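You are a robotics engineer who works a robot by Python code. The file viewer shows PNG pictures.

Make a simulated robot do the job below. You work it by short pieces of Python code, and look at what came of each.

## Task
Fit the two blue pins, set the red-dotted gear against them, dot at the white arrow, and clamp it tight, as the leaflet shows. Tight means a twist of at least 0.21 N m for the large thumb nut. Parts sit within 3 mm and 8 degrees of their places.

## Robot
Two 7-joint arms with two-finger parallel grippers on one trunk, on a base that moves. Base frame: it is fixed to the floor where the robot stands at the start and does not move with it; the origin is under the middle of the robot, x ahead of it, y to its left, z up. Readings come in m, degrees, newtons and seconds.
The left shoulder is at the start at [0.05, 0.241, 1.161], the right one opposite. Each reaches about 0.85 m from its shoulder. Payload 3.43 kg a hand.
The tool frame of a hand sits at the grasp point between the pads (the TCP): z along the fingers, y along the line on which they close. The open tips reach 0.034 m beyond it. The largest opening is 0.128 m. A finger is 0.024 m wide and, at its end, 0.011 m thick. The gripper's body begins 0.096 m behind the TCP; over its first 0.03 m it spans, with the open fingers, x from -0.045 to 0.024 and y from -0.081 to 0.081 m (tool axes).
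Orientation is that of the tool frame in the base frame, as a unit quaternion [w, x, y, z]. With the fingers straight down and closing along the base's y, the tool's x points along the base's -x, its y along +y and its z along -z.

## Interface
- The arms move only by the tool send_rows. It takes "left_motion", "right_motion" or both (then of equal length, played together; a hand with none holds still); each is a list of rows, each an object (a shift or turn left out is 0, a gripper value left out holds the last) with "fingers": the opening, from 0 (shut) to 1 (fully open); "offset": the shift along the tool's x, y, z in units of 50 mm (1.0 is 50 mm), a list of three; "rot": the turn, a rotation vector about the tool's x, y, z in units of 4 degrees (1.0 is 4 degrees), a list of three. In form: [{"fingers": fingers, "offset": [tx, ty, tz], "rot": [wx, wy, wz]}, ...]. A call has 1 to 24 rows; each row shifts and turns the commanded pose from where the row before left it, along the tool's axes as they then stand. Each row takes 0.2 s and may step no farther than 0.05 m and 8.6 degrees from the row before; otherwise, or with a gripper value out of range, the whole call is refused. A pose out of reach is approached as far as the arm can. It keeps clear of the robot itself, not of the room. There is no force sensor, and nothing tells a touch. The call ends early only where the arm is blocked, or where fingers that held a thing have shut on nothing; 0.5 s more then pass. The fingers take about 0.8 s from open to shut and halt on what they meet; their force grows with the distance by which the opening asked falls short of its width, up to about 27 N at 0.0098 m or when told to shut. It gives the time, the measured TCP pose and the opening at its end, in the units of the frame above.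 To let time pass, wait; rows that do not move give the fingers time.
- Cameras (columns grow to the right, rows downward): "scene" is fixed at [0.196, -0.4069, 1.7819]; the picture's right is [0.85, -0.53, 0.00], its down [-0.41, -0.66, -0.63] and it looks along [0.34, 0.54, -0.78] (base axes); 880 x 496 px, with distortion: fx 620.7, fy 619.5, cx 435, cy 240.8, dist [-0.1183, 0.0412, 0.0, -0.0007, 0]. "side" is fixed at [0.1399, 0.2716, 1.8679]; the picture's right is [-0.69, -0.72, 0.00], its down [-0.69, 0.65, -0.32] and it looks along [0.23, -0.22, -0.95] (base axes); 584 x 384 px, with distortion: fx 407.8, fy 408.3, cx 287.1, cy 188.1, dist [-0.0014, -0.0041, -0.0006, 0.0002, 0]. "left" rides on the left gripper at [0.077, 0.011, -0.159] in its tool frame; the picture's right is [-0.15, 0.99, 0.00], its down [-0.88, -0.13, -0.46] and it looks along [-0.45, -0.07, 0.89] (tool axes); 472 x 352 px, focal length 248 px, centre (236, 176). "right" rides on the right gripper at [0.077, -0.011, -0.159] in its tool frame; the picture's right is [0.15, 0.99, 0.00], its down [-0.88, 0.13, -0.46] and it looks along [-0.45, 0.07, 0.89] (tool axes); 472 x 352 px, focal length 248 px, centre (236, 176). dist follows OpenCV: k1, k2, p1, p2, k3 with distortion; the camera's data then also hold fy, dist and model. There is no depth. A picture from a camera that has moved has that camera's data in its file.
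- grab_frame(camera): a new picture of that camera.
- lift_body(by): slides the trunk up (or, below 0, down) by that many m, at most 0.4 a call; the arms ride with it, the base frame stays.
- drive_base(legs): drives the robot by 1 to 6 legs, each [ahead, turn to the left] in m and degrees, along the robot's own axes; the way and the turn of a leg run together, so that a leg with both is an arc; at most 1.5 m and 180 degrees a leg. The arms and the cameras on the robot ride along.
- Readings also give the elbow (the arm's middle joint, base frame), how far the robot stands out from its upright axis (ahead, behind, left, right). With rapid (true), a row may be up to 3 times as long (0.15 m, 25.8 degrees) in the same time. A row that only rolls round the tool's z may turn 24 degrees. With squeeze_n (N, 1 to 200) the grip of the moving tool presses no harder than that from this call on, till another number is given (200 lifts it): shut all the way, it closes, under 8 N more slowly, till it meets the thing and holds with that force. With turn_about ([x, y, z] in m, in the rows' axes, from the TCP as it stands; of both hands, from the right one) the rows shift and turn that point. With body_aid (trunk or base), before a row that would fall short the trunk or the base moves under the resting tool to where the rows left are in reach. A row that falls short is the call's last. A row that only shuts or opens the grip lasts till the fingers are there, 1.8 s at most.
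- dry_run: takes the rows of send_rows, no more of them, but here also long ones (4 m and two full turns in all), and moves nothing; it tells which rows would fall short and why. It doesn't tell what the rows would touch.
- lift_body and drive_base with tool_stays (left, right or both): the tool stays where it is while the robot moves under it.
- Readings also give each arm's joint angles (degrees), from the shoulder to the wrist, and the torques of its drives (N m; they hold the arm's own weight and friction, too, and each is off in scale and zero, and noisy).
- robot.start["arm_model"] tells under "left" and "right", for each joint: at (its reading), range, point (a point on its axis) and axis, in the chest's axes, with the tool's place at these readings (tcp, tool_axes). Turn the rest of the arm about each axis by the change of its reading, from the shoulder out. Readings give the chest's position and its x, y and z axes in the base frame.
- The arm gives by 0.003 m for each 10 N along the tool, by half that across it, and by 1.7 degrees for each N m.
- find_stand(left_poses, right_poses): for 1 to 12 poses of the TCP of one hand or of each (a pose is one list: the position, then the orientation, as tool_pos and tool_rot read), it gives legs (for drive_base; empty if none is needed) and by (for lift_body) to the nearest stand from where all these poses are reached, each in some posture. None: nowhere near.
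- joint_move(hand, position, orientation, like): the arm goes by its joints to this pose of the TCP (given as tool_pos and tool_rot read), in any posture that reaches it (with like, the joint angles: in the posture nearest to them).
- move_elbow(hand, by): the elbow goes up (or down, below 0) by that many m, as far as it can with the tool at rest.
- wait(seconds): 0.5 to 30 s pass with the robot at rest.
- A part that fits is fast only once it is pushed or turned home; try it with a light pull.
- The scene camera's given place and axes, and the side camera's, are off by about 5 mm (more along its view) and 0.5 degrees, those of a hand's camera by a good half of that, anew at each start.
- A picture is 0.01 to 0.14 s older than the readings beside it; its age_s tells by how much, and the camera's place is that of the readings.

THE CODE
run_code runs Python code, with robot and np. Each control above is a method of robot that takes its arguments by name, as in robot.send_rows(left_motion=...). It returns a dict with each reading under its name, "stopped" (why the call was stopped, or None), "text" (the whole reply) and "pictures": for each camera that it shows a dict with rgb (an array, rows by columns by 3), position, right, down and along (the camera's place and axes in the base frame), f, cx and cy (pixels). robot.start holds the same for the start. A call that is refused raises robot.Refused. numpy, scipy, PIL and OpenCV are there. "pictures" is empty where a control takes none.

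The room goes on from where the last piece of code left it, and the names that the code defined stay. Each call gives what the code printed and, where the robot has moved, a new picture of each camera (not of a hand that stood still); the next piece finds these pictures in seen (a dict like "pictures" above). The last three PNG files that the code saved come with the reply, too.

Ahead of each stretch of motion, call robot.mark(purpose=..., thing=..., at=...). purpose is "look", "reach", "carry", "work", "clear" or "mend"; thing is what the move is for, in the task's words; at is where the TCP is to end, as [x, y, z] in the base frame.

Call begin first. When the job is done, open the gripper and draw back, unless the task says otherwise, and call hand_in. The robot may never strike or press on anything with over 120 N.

Request:
begin()

```text
The code runs in /workdir/runs/start0.
time: 0.0
left_tool_pos: [0.4463, 0.3886, 1.1449]
left_tool_rot: [0.0, 0.0, 1.0, -0.001]
left_gripper_width: 0.128
left_joint angles: [-25.9, 131.4, 34.6, 85.0, 126.4, -94.4, 18.1]
left_joint torques: [5.95, 6.62, 6.85, -3.25, -0.11, 0.03, -0.01]
left_elbow: [0.1568, 0.466, 1.345]
right_tool_pos: [0.297, -0.3723, 1.1137]
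right_tool_rot: [0.0, 0.0, 1.0, 0.001]
right_gripper_width: 0.1282
right_joint angles: [11.7, 113.8, 14.2, 120.5, -56.0, 99.1, -146.2]
right_joint torques: [4.91, 12.41, 4.96, -4.07, 0.08, 0.05, 0.07]
right_elbow: [0.041, -0.5215, 1.2938]
trunk travel left (down, up): [-0.333, 0.069]
robot x, y, heading: [-0.0018, -0.0037, -0.0]
stands out: [0.492, 0.28, 0.537, 0.596]
chest position: [-0.0002, 0.0006, 1.1617]
chest axes: [[1.0, 0.0, 0.0], [0.0, 1.0, 0.0], [0.0, 0.0, 1.0]]
at 0 s; pictures: scene, right, left, side
```

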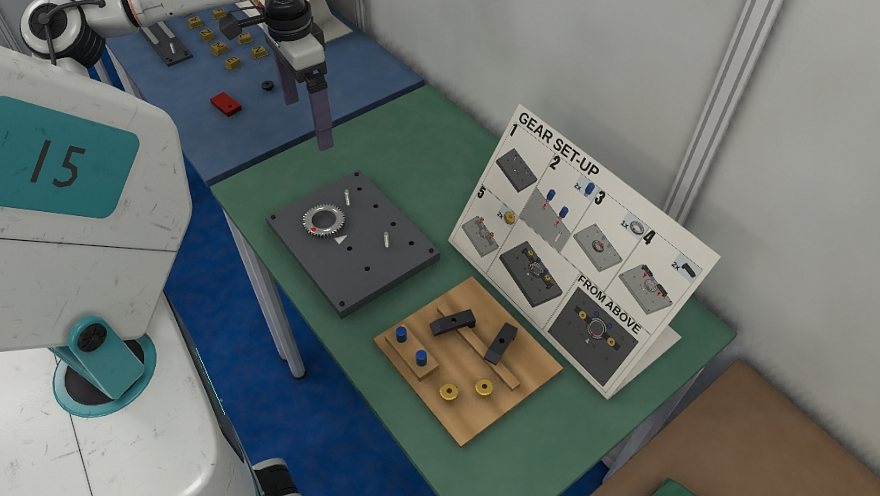

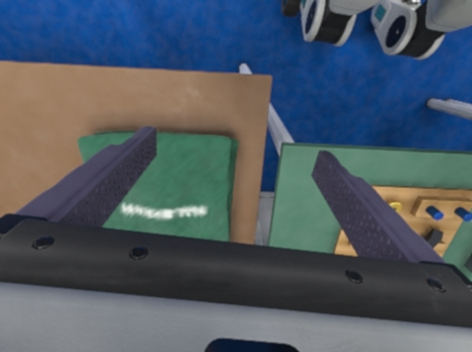

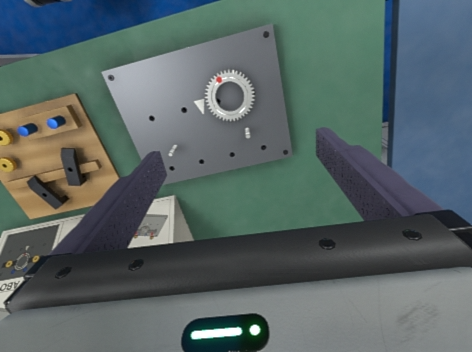

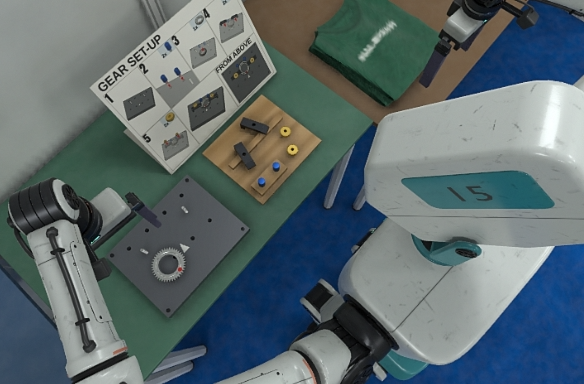

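```python
import cv2, numpy as np
from PIL import Image
S=robot.start
print(S.keys())
for k,p in S['pictures'].items():
    print(k,{a:(b if a!='rgb' else b.shape) for a,b in p.items()})
print(S['arm_model'])
def crop(img,x0,y0,x1,y1,s,name):
    im=Image.fromarray(img[y0:y1,x0:x1]).resize((int((x1-x0)*s),int((y1-y0)*s)),Image.LANCZOS); im.save(name)
sc=S['pictures']['scene']['rgb']
crop(sc,440,95,730,405,4,'a.png')
crop(sc,255,160,450,325,6,'b.png')
crop(sc,365,270,575,450,6,'c.png')
```

```text
dict_keys(['stopped', 'text', 'time', 'left_tool_pos', 'left_tool_rot', 'left_gripper_width', 'left_joint angles', 'left_joint torques', 'left_elbow', 'right_tool_pos', 'right_tool_rot', 'right_gripper_width', 'right_joint angles', 'right_joint torques', 'right_elbow', 'trunk travel left (down, up)', 'robot x, y, heading', 'stands out', 'chest position', 'chest axes', 'pictures', 'arm_model'])
scene {'position': array([ 0.196 , -0.4069,  1.7819]), 'right': array([ 0.8474, -0.531 ,  0.    ]), 'down': array([-0.4117, -0.657 , -0.6315]), 'along': array([ 0.3353,  0.5351, -0.7754]), 'f': 620.7, 'cx': 435.0, 'cy': 240.8, 'fy': 619.5, 'dist': array([-0.1183,  0.0412,  0.    , -0.0007,  0.    ]), 'model': 'radial', 'age_s': 0.059, 'rgb': (496, 880, 3)}
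right {'position': array([ 0.2187, -0.3846,  1.2746]), 'right': array([-0.1477,  0.989 ,  0.0012]), 'down': array([0.8801, 0.1309, 0.4564]), 'along': array([ 0.4512,  0.0685, -0.8897]), 'f': 248.1, 'cx': 236.0, 'cy': 176.0, 'age_s': 0.035, 'rgb': (352, 472, 3)}
left {'position': array([0.3689, 0.3997, 1.3039]), 'right': array([1.444e-01, 9.896e-01, 1.000e-04]), 'down': array([ 0.8805, -0.1285,  0.4563]), 'along': array([ 0.4516, -0.0658, -0.8898]), 'f': 248.1, 'cx': 236.0, 'cy': 176.0, 'age_s': 0.042, 'rgb': (352, 472, 3)}
side {'position': array([0.1399, 0.2716, 1.8679]), 'right': array([-0.6896, -0.7242,  0.    ]), 'down': array([-0.6854,  0.6527, -0.323 ]), 'along': array([ 0.2339, -0.2227, -0.9464]), 'f': 407.8, 'cx': 287.1, 'cy': 188.1, 'fy': 408.3, 'dist': array([-0.0014, -0.0041, -0.0006,  0.0002,  0.    ]), 'model': 'radial', 'age_s': 0.072, 'rgb': (384, 584, 3)}
{'left': {'at': [-25.87, 131.44, 34.61, 84.97, 126.36, -94.36, 18.05], 'range': [[-66.0, 170.0], [-23.0, 147.0], [-147.0, 147.0], [2.0, 144.0], [-164.0, 164.0], [-115.0, 115.0], [-172.0, 172.0]], 'point': [[0.05, 0.1767, 0.0], [0.05, 0.2411, 0.0], [0.0769, 0.3109, 0.0554], [0.1581, 0.466, 0.1851], [0.2532, 0.452, 0.2042], [0.4466, 0.389, 0.2198], [0.4466, 0.389, 0.1648]], 'axis': [[0.0, -1.0, 0.0], [0.8998, 0.0, -0.4363], [-0.2888, -0.7496, -0.5955], [0.2419, 0.5447, -0.803], [-0.9481, 0.3087, -0.0761], [-0.3096, -0.9509, 0.0001], [0.0, 0.0001, 1.0]], 'slides': [False, False, False, False, False, False, False], 'tcp': [0.4466, 0.389, -0.0162], 'tool_axes': [[-1.0, -0.0003, 0.0], [-0.0003, 1.0, -0.0001], [0.0, -0.0001, -1.0]]}, 'right': {'at': [11.66, 113.76, 14.25, 120.49, -55.96, 99.09, -146.17], 'range': [[-66.0, 170.0], [-23.0, 147.0], [-147.0, 147.0], [2.0, 144.0], [-164.0, 164.0], [-115.0, 115.0], [-172.0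, 172.0]], 'point': [[0.05, -0.1768, 0.0], [0.05, -0.2412, 0.0], [0.0424, -0.3263, 0.0367], [0.0428, -0.5229, 0.1307], [0.1293, -0.4849, 0.1569], [0.2966, -0.3727, 0.1893], [0.2966, -0.3726, 0.1343]], 'axis': [[0.0, -1.0, 0.0], [-0.9793, 0.0, -0.2022], [-0.0815, -0.9152, 0.3947], [-0.4204, 0.3906, 0.819], [0.82, 0.5499, 0.1587], [-0.5571, 0.8304, 0.0015], [-0.0003, 0.0016, -1.0]], 'slides': [False, False, False, False, False, False, False], 'tcp': [0.2965, -0.3723, -0.0467], 'tool_axes': [[-1.0, -0.0006, 0.0003], [-0.0006, 1.0, 0.0016], [-0.0003, 0.0016, -1.0]]}}
at 0 s; pictures: a.png, b.png, c.png
```

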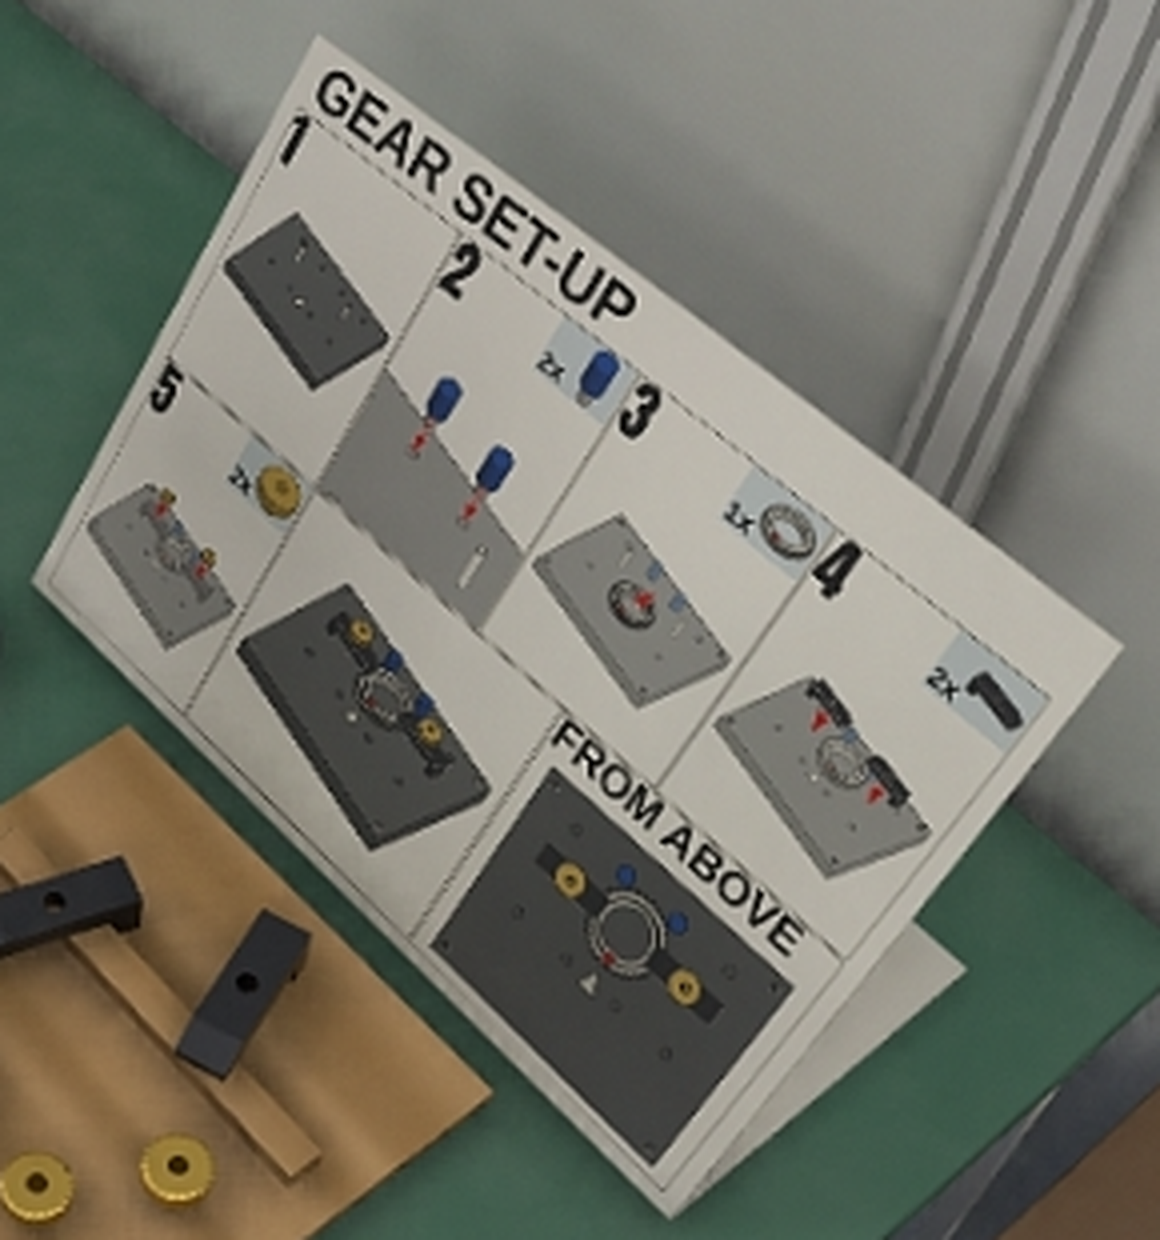

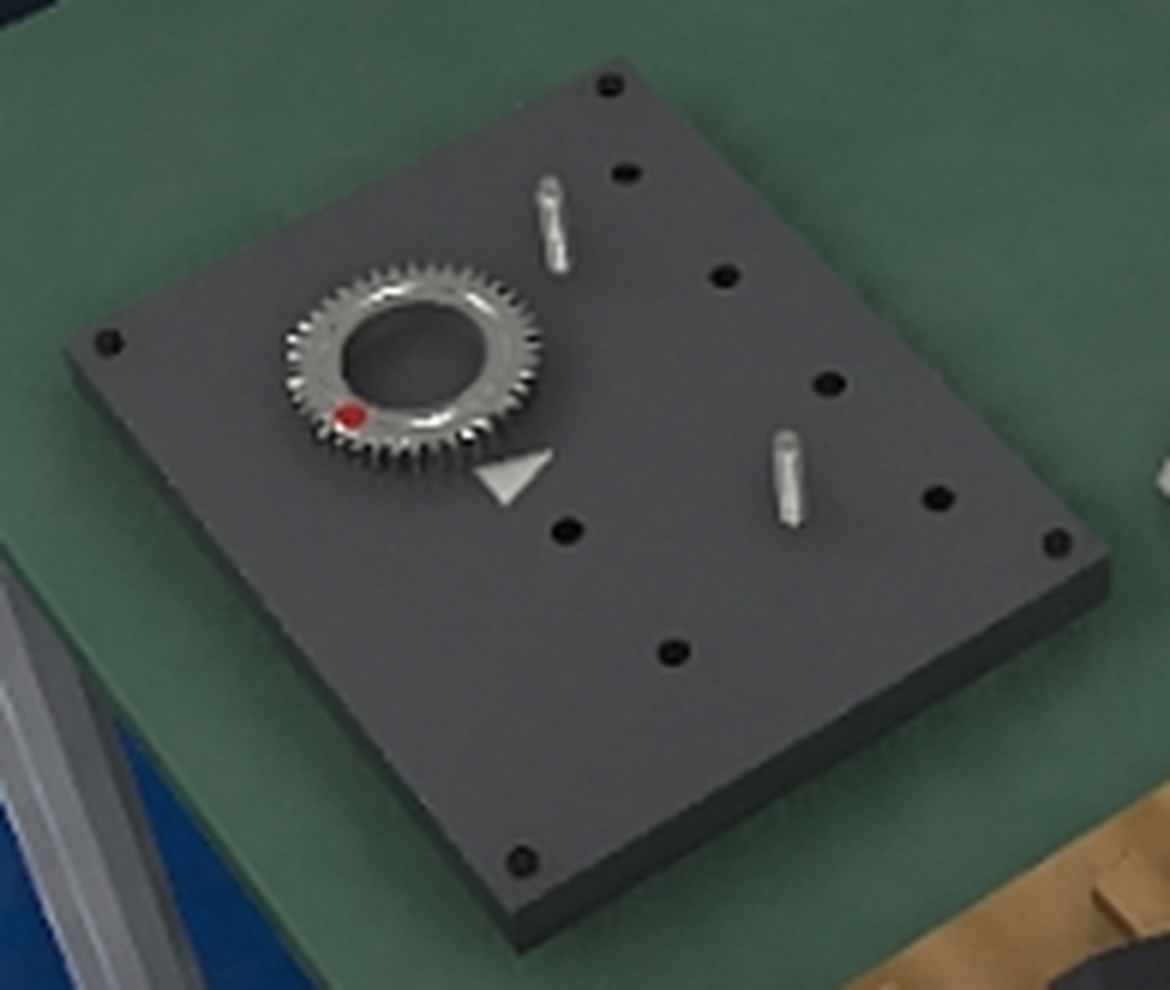

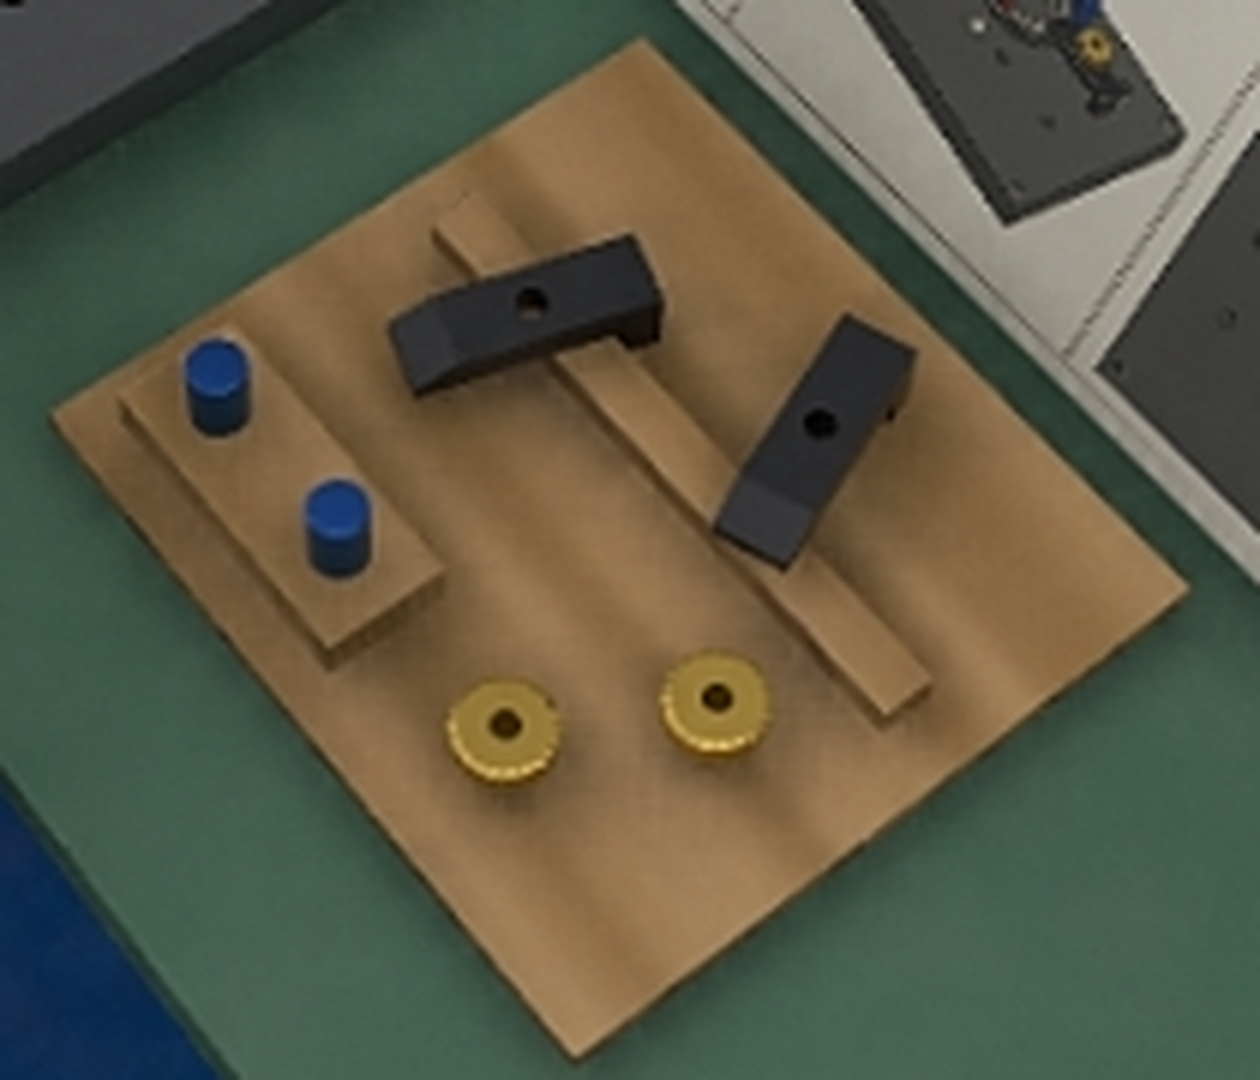

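```python
import time
def avg(cam,n=6):
    ims=[]
    for i in range(n):
        r=robot.grab_frame(camera=cam); p=r['pictures'][cam]; ims.append(p['rgb'].astype(float))
    p=dict(p); p['rgb']=np.clip(np.mean(ims,0)+.5,0,255).astype(np.uint8); p['std']=np.std(ims,0).mean(); p['r']={k:v for k,v in r.items() if k!='pictures'}
    return p
P0={c:avg(c,6) for c in ['scene','side','left','right']}
print({c:P0[c]['std'] for c in P0}, P0['right']['r']['time'])
sc=P0['scene']['rgb']
src=np.float32([[440+318/4,95+35/4],[440+1122/4,95+646/4],[440+670/4,95+1217/4],[440+32/4,95+582/4]])-0.5
W,H=1500,1060
M=cv2.getPerspectiveTransform(src,np.float32([[0,0],[W,0],[W,H],[0,H]]))
Image.fromarray(cv2.warpPerspective(sc,M,(W,H),flags=cv2.INTER_LANCZOS4)).save('a.png')
crop(P0['side']['rgb'],90,80,340,330,5,'b.png')
crop(P0['left']['rgb'],0,0,320,260,4,'c.png')
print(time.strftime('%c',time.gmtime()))
```

```text
Traceback (most recent call last):
  File "code2", line 10, in <module>
    print({c:P0[c]['std'] for c in P0}, P0['right']['r']['time'])
                                        ~~~~~~~~~~~~~~~~^^^^^^^^
KeyError: 'time'
at 0 s; pictures: none, as the robot has not moved
```

```python
print({c:P0[c]['std'] for c in P0}, P0['right']['r'])
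sc=P0['scene']['rgb']
src=np.float32([[440+318/4,95+35/4],[440+1122/4,95+646/4],[440+670/4,95+1217/4],[440+32/4,95+582/4]])-0.5
W,H=1500,1060
M=cv2.getPerspectiveTransform(src,np.float32([[0,0],[W,0],[W,H],[0,H]]))
Image.fromarray(cv2.warpPerspective(sc,M,(W,H),flags=cv2.INTER_LANCZOS4)).save('a.png')
crop(P0['side']['rgb'],90,80,340,330,5,'b.png')
crop(P0['left']['rgb'],0,0,320,260,4,'c.png')
```

```text
{'scene': np.float64(0.677915312756076), 'side': np.float64(0.6926924375254696), 'left': np.float64(3.720891240328993), 'right': np.float64(2.776480416463584)} {'stopped': None, 'text': 'taken', 'taken': ''}
at 0 s; pictures: a.png, b.png, c.png
```

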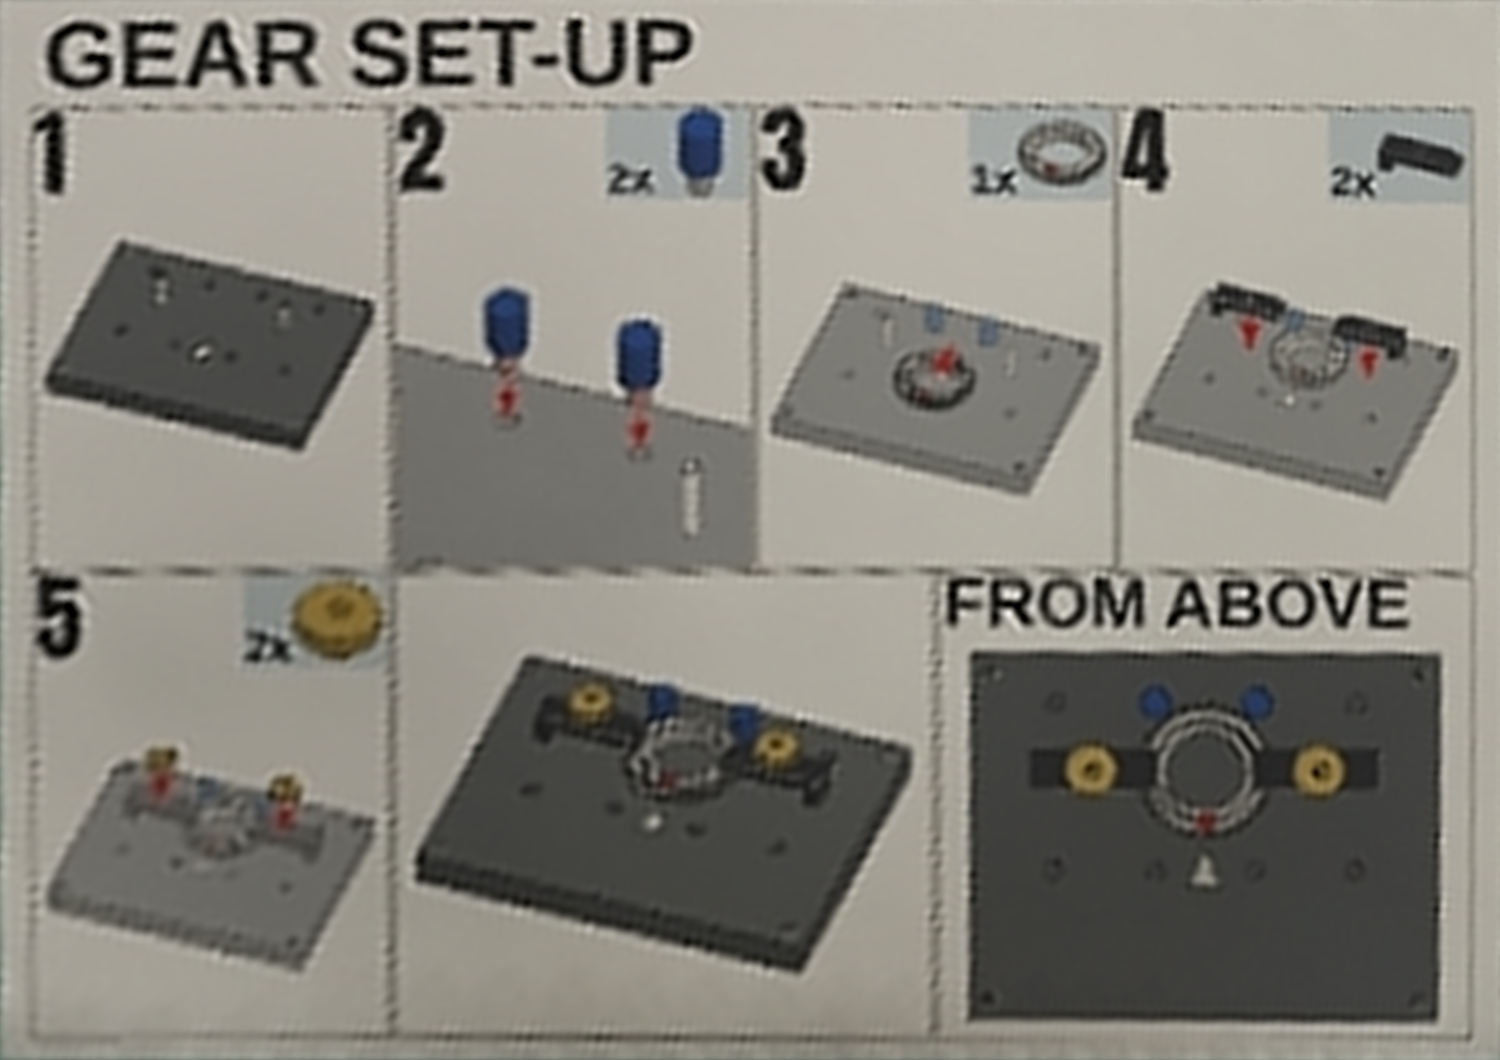

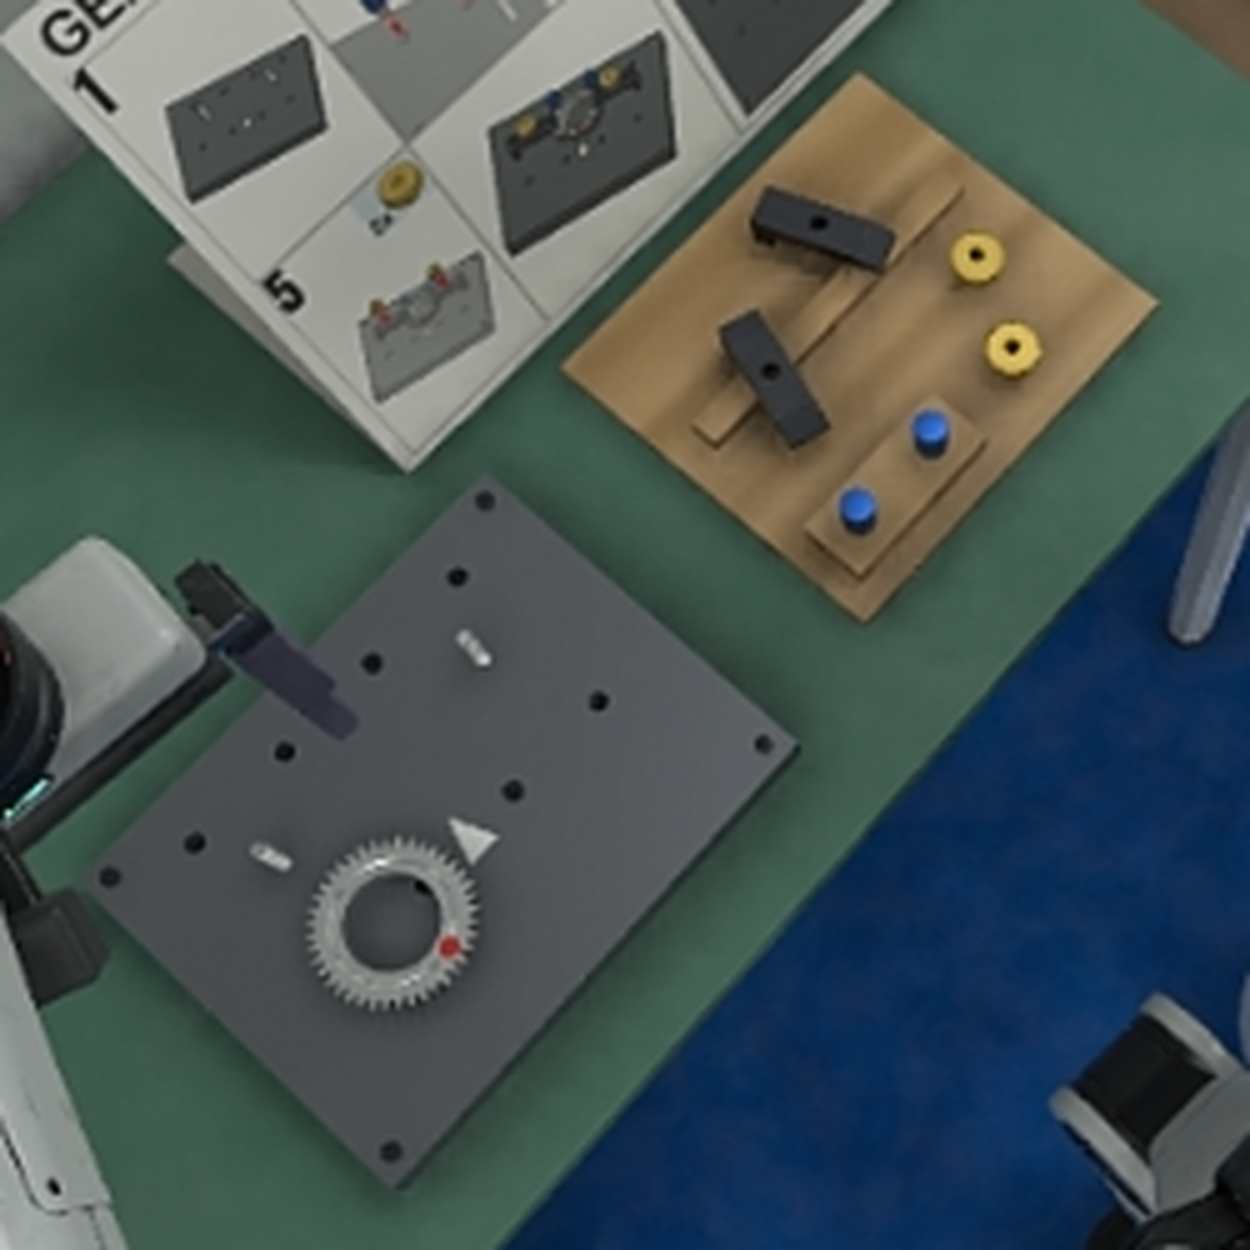

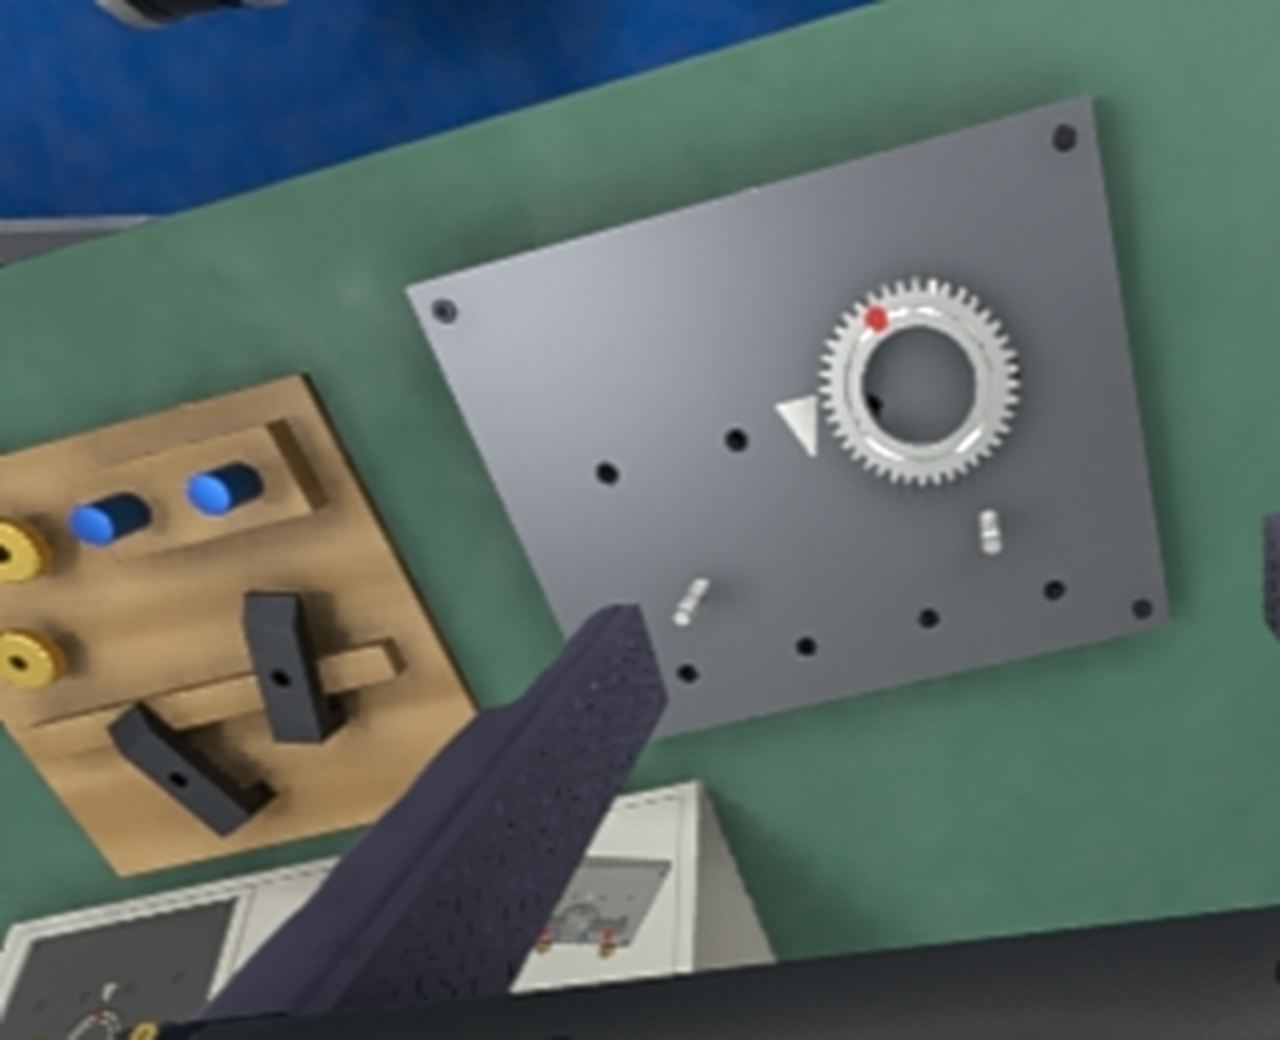

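```python
from scipy.spatial.transform import Rotation as Rot
from scipy.optimize import least_squares
def camR(p):
    R=np.array([p['right'],p['down'],p['along']],float).T
    u,s,vt=np.linalg.svd(R); return u@vt
def proj(p,X):
    X=np.atleast_2d(X).astype(float)
    c=(X-p['position'])@camR(p)
    x=c[:,0]/c[:,2]; y=c[:,1]/c[:,2]
    if 'dist' in p:
        k1,k2,p1,p2,k3=p['dist']; r2=x*x+y*y; d=1+k1*r2+k2*r2**2+k3*r2**3
        x,y=x*d+2*p1*x*y+p2*(r2+2*x*x), y*d+p1*(r2+2*y*y)+2*p2*x*y
    return np.c_[p['f']*x+p['cx'],p.get('fy',p['f'])*y+p['cy']]
def ray(p,uv):
    K=np.array([[p['f'],0,p['cx']],[0,p.get('fy',p['f']),p['cy']],[0,0,1]])
    n=cv2.undistortPointsIter(np.array(uv,float).reshape(-1,1,2),K,np.array(p.get('dist',np.zeros(5)),float),None,None,(3,50,1e-10)).reshape(-1,2)
    d=np.c_[n,np.ones(len(n))]@camR(p).T
    return d/np.linalg.norm(d,axis=1)[:,None]
def onz(p,uv,z):
    d=ray(p,uv); t=(z-p['position'][2])/d[:,2]
    r=p['position']+d*t[:,None]
    return r[0] if np.ndim(uv)==1 else r
def tri(obs):
    A=np.zeros((3,3));b=np.zeros(3)
    for p,uv in obs:
        d=ray(p,uv)[0];Mx=np.eye(3)-np.outer(d,d);A+=Mx;b+=Mx@p['position']
    X=np.linalg.solve(A,b)
    return X,[np.round(proj(p,X)[0]-uv,1) for p,uv in obs]
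def darkc(img,uv,r=5):
    g=img.astype(float).mean(2); u,v=uv
    for it in range(3):
        yy,xx=np.mgrid[int(round(v))-r-2:int(round(v))+r+3,int(round(u))-r-2:int(round(u))+r+3]
        pt=g[yy,xx]; d=np.hypot(xx-u,yy-v)
        bg=np.median(pt[(d>r)&(d<r+1.8)]); lo=pt[d<r].min()
        w=np.clip((bg-pt)/(bg-lo)-0.15,0,0.55)*(d<=r)
        u=(w*xx).sum()/w.sum(); v=(w*yy).sum()/w.sum()
    return np.array([u,v])
def C(x,y,x0,y0,s): return np.array([x0+x/s-.5,y0+y/s-.5])
F={'scene':{},'side':{},'left':{}}
for n,xy in dict(cBL=(610,85),cBR=(1057,543),cFR=(522,862),cFL=(108,343),b1=(625,173),b2=(724,276),b3=(829,384),b4=(938,498),f3=(567,531),f4=(674,653)).items(): F['scene'][n]=darkc(P0['scene']['rgb'],C(*xy,255,160,6),4)
for n,xy in dict(cBL=(110,878),cBR=(485,500),cFR=(764,745),cFL=(391,1152),b1=(195,843),b2=(284,752),b3=(372,663),b4=(457,577),f3=(513,791),f4=(598,701)).items(): F['side'][n]=darkc(P0['side']['rgb'],C(*xy,90,80,5),3)
for n,xy in dict(cBL=(1142,608),cFR=(444,311),cFL=(1064,137),b1=(1054,590),b2=(928,618),b3=(806,647),b4=(687,673),f3=(736,440),f4=(607,473)).items(): F['left'][n]=darkc(P0['left']['rgb'],C(*xy,0,0,4),4)
for n,xy in dict(dot=(351,415),atip=(553,451),aR=(506,507),sLt=(548,186),sRt=(786,440)).items(): F['scene'][n]=C(*xy,255,160,6)
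for n,xy in dict(pin1=(216,365),pin2=(337,506),nut1=(506,724),nut2=(717,697),cl1=(531,301),cl2=(820,423),tFL=(51,415),tBL=(641,37),tBR=(1190,588),tFR=(577,1058)).items(): F['scene'][n]=C(*xy,365,270,6)
for n,xy in dict(dot=(450,946),atip=(448,816),aR=(499,837),sLt=(259,852),sRt=(466,639),pin1=(857,505),pin2=(930,426),nut1=(1012,346),nut2=(976,254),cl1=(771,371),cl2=(819,222),tFL=(864,624),tBL=(562,368),tBR=(859,71),tFR=(1159,302)).items(): F['side'][n]=C(*xy,90,80,5)
for n,xy in dict(dot=(877,319),atip=(815,458),aR=(775,406),sLt=(992,546),sRt=(682,618),pin1=(208,494),pin2=(91,525),nut2=(18,662),cl1=(281,678),cl2=(179,779),tFL=(302,374),tBR=(121,877)).items(): F['left'][n]=C(*xy,0,0,4)
for n in F['scene']:
    X,e=tri([(P0[c],F[c][n]) for c in F if n in F[c]])
    print(n,np.round(X,4),e)
```

```text
cBL [0.5533 0.4669 0.8676] [array([ 1.8, -1.5]), array([1.8, 1.3]), array([0.4, 0.1])]
cBR [0.5784 0.2105 0.8682] [array([ 2.2, -1.9]), array([1.5, 1.6])]
cFR [0.3812 0.191  0.8694] [array([ 2.2, -1.8]), array([1.7, 1.5]), array([0.2, 0.5])]
cFL [0.3564 0.4475 0.8686] [array([ 1.7, -1.4]), array([1.6, 1.4]), array([0.1, 0.5])]
b1 [0.5384 0.4269 0.8665] [array([ 1.8, -1.5]), array([1.7, 1.3]), array([0.3, 0.2])]
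b2 [0.5441 0.3666 0.867 ] [array([ 1.8, -1.7]), array([1.8, 1.4]), array([0.3, 0.3])]
b3 [0.5499 0.3064 0.8676] [array([ 1.8, -1.7]), array([1.8, 1.4]), array([0.4, 0.3])]
b4 [0.5556 0.2463 0.8678] [array([ 1.9, -1.8]), array([1.8, 1.5]), array([0.3, 0.4])]
f3 [0.4496 0.2965 0.868 ] [array([ 2. , -1.7]), array([1.7, 1.5]), array([0.2, 0.4])]
f4 [0.4555 0.2364 0.8679] [array([ 2. , -1.7]), array([1.6, 1.5]), array([0.1, 0.4])]
dot [0.4087 0.3662 0.8803] [array([ 1.8, -1.5]), array([1.6, 1.5]), array([0.1, 0.6])]
atip [0.4616 0.3283 0.8683] [array([ 2.3, -1.9]), array([1.8, 1.8]), array([-0. ,  0.3])]
aR [0.4375 0.3162 0.8673] [array([ 1.9, -1.6]), array([1.6, 1.3]), array([0.3, 0.2])]
sLt [0.4998 0.401  0.9047] [array([ 1.7, -1.6]), array([1.7, 1. ]), array([ 0.6, -0.2])]
sRt [0.5128 0.2642 0.9056] [array([ 1.9, -1.8]), array([1.7, 1.3]), array([0.3, 0.2])]
pin1 [0.4354 0.0763 0.892 ] [array([ 2.2, -1.9]), array([1.7, 1.8]), array([0.2, 0.8])]
pin2 [0.4409 0.0204 0.8924] [array([ 2.4, -1.9]), array([1.6, 1.9]), array([0., 1.])]
nut1 [ 0.4519 -0.0489  0.8703] [array([ 2.9, -2.4]), array([1.6, 1.6])]
nut2 [ 0.5035 -0.0721  0.8692] [array([ 2.5, -2.1]), array([1.7, 2.1]), array([0.1, 1.1])]
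cl1 [0.5268 0.0555 0.8761] [array([ 2.3, -1.9]), array([1.7, 1.9]), array([0.1, 0.7])]
cl2 [ 0.5735 -0.0212  0.876 ] [array([ 2.5, -2. ]), array([1.7, 2.2]), array([0., 1.])]
tFL [0.3977 0.1096 0.8498] [array([ 2.1, -1.7]), array([1.5, 1.7]), array([0. , 0.8])]
tBL [0.6173 0.1308 0.8509] [array([ 2.2, -2. ]), array([1.4, 1.5])]
tBR [ 0.6404 -0.1094  0.8512] [array([ 2.5, -2.1]), array([1.5, 2. ]), array([0. , 0.7])]
tFR [ 0.421  -0.1309  0.8532] [array([ 2.9, -2.4]), array([1.5, 1.5])]
at 0 s; pictures: none, as the robot has not moved
```

```python
def ortho(p,cx,cy,z,half=0.06,res=0.0002,name=None,grid=0.01):
    n=int(2*half/res); ii,jj=np.mgrid[0:n,0:n]
    X=np.c_[(cx+half-(ii+.5)*res).ravel(),(cy+half-(jj+.5)*res).ravel(),np.full(n*n,z)]
    uv=proj(p,X).astype(np.float32).reshape(n,n,2)
    im=cv2.remap(p['rgb'],uv[...,0],uv[...,1],cv2.INTER_CUBIC)
    if grid:
        k=int(half/grid+1e-6)
        for a in range(-k,k+1):
            for b in range(-k,k+1):
                cv2.circle(im,(int(n/2+a*grid/res),int(n/2+b*grid/res)),3 if a==b==0 else 1,(0,255,0),-1)
    if name: Image.fromarray(im).save(name)
    return im
Image.fromarray(np.hstack([ortho(P0[c],0.436,0.381,0.880,0.06,0.00025) for c in ['left','scene','side']])).save('a.png')
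Image.fromarray(np.hstack([ortho(P0[c],0.545,0.015,0.876,0.08,0.0003) for c in ['left','scene','side']])).save('b.png')
crop(P0['left']['rgb'],0,100,472,300,3,'c.png')
def Ryaw(y): return Rot.from_euler('z',y,degrees=True).as_matrix()@np.diag([-1.,1,-1])
def q_of(R): q=Rot.from_matrix(R).as_quat(); return [q[3],q[0],q[1],q[2]]
def R_of(q): return Rot.from_quat([q[1],q[2],q[3],q[0]]).as_matrix()
poses=[[0.4354,0.0763,0.906]+q_of(Ryaw(0)),[0.544,0.367,0.906]+q_of(Ryaw(0)),[0.5268,0.0555,0.89]+q_of(Ryaw(-15)),[0.5735,-0.021,0.89]+q_of(Ryaw(30)),[0.5735,-0.021,0.99]+q_of(Ryaw(30)),[0.5035,-0.072,0.888]+q_of(Ryaw(0)),[0.5,0.401,0.91]+q_of(Ryaw(95)),[0.513,0.264,0.91]+q_of(Ryaw(-85))]
poses=[[float(x) for x in p] for p in poses]
print(robot.find_stand(left_poses=poses))
```

```text
{'stopped': None, 'text': 'legs: [[0.0, -45.0], [0.1061, 0.0], [0.0, 45.0]]\nby: 0.0', 'legs': [[0.0, -45.0], [0.1061, 0.0], [0.0, 45.0]], 'by': 0.0, 'pictures': {}}
at 0 s; pictures: scene, side, a.png, b.png, c.png
```

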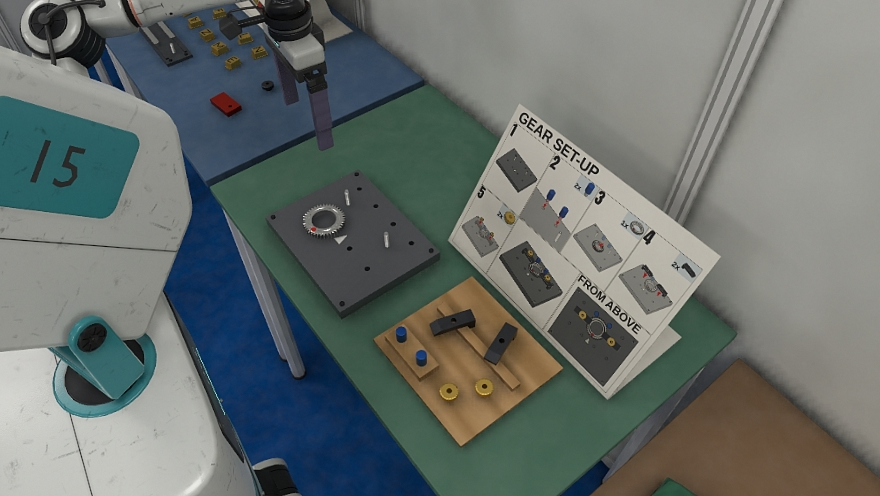

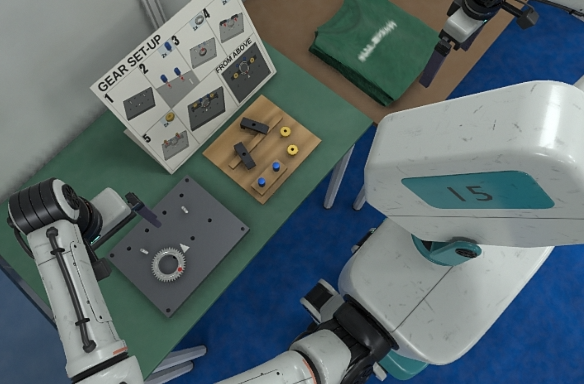

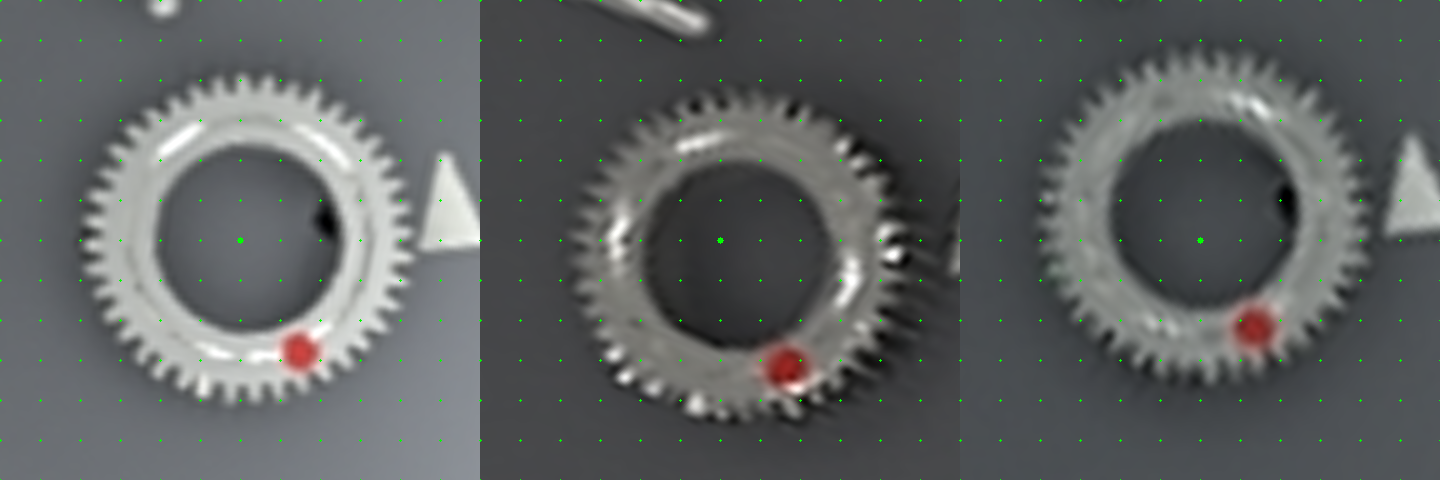

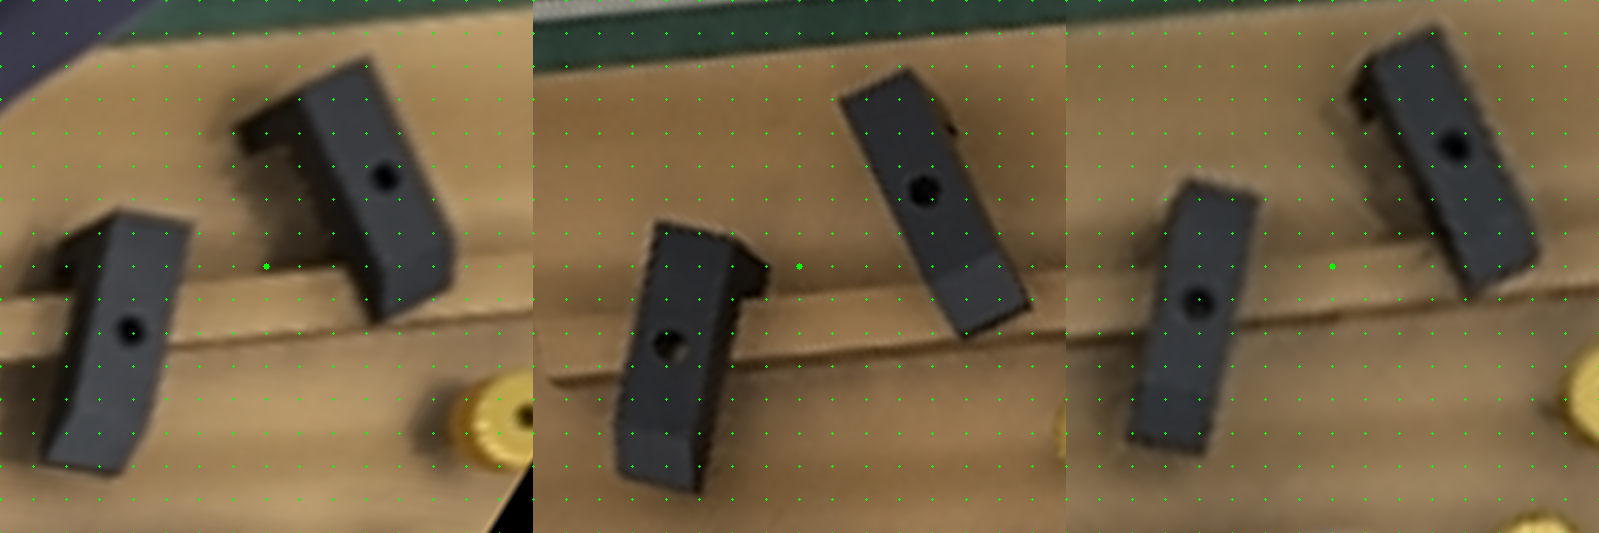

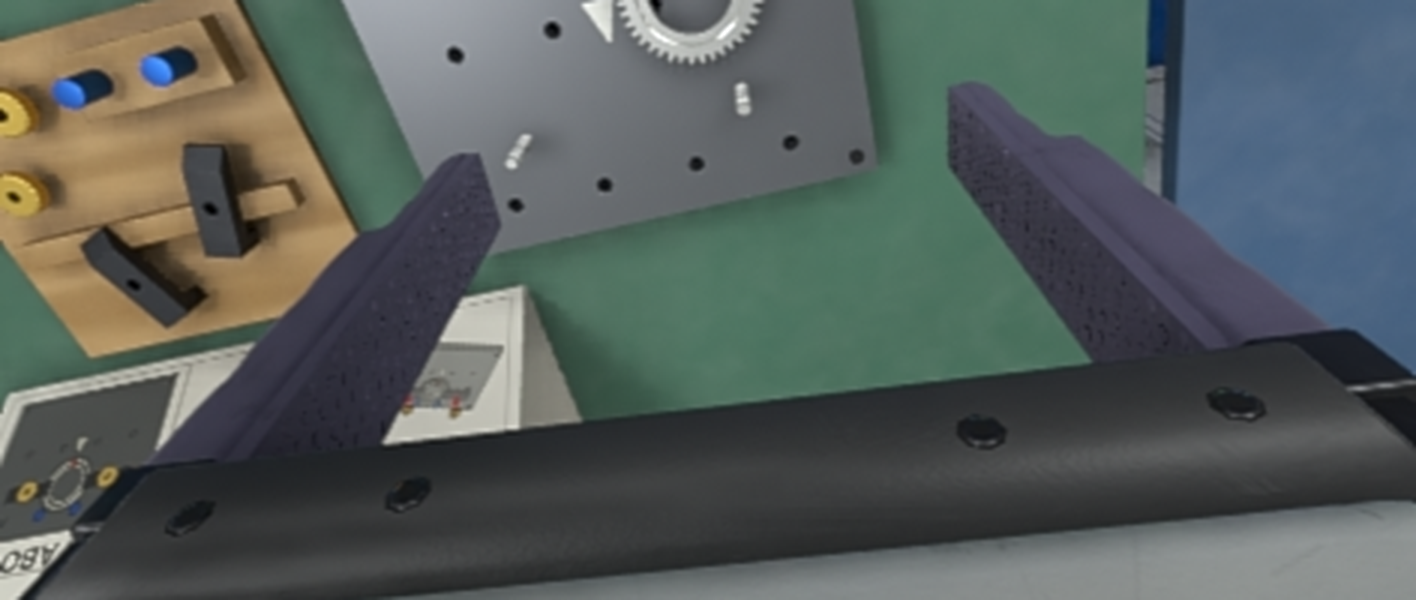

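```python
for p in poses:
    r=robot.find_stand(left_poses=[p]); print(np.round(p[:3],3),r['legs'],r['by'])
def row(p0,R0,p1,R1,w=None):
    d={'offset':[float(x) for x in R0.T@(np.array(p1)-p0)/0.05],'rot':[float(x) for x in np.degrees(Rot.from_matrix(R0.T@R1).as_rotvec())/4]}
    if w is not None: d['fingers']=float(np.clip(w/0.128,0,1))
    return d
p0=np.array(S['left_tool_pos']);R0=R_of(S['left_tool_rot'])
for p in poses:
    r=robot.dry_run(left_motion=[row(p0,R0,p[:3],R_of(p[3:]))]); print(np.round(p[:3],3),r['text'])
for n,a,b in [('leafTL',(519,103.5),(90,87)),('leafBL',(447.5,240),(171.5,174)),('leafBR',(607,399),(277,72))]:
    print(n,tri([(P0['scene'],a),(P0['side'],b)]))
print(onz(P0['scene'],(720,256),1.1))
print('table edge',onz(P0['scene'],(211,186),0.845),onz(P0['scene'],(437,495),0.845),onz(P0['side'],(373,122),0.845))
```

```text
[0.435 0.076 0.906] [] 0.0
[0.544 0.367 0.906] [[0.075, 0.0]] 0.0
[0.527 0.056 0.89 ] [[0.075, 0.0]] 0.0
[ 0.574 -0.021  0.89 ] [[0.0, -45.0], [0.1061, 0.0], [0.0, 45.0]] 0.0
[ 0.574 -0.021  0.99 ] [[0.0, -45.0], [0.1061, 0.0], [0.0, 45.0]] 0.0
[ 0.503 -0.072  0.888] [[0.0, -45.0], [0.1061, 0.0], [0.0, 45.0]] 0.0
[0.5   0.401 0.91 ] [] 0.0
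[0.513 0.264 0.91 ] [] 0.0
[0.435 0.076 0.906] left hand would fall short: row 1 (row 1: joint 1, 2 at its end (1 is at the shoulder); short by 0.08 m and 0.0 degrees; another posture of the arm reaches the last pose; with body_aid the robot looks for a place from which the rows are in reach)
[0.544 0.367 0.906] every row is in reach
[0.527 0.056 0.89 ] left hand would fall short: row 1 (row 1: joint 1, 2 at its end (1 is at the shoulder); short by 0.155 m and 5.0 degrees; another posture of the arm reaches the last pose; with body_aid the robot looks for a place from which the rows are in reach)
[ 0.574 -0.021  0.89 ] left hand would fall short: row 1 (row 1: joint 1, 2 at its end (1 is at the shoulder); short by 0.249 m and 15.0 degrees; another posture of the arm reaches the last pose; with body_aid the robot looks for a place from which the rows are in reach)
[ 0.574 -0.021  0.99 ] left hand would fall short: row 1 (row 1: joint 1, 2 at its end (1 is at the shoulder); short by 0.23 m and 15.0 degrees; another posture of the arm reaches the last pose; with body_aid the robot looks for a place from which the rows are in reach)
[ 0.503 -0.072  0.888] left hand would fall short: row 1 (row 1: joint 1, 2 at its end (1 is at the shoulder); short by 0.261 m and 0.0 degrees; another posture of the arm reaches the last pose; with body_aid the robot looks for a place from which the rows are in reach)
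[0.5   0.401 0.91 ] every row is in reach
[0.513 0.264 0.91 ] every row is in reach
leafTL (array([0.77804282, 0.2419921 , 1.10989974]), [array([ 2. , -2.3]), array([1.8, 2. ])])
leafBL (array([0.62752563, 0.22802608, 0.84839112]), [array([ 2.2, -1.9]), array([1.5, 1.6])])
leafBR (array([ 0.66582161, -0.19293343,  0.84878   ]), [array([ 2.3, -2.1]), array([1.1, 1.4])])
[ 0.82003411 -0.17555246  1.1       ]
table edge [0.27653835 0.62139373 0.845     ] [ 0.3455143  -0.17407901  0.845     ] [ 0.36822265 -0.27847635  0.845     ]
at 0 s; pictures: scene, side
```

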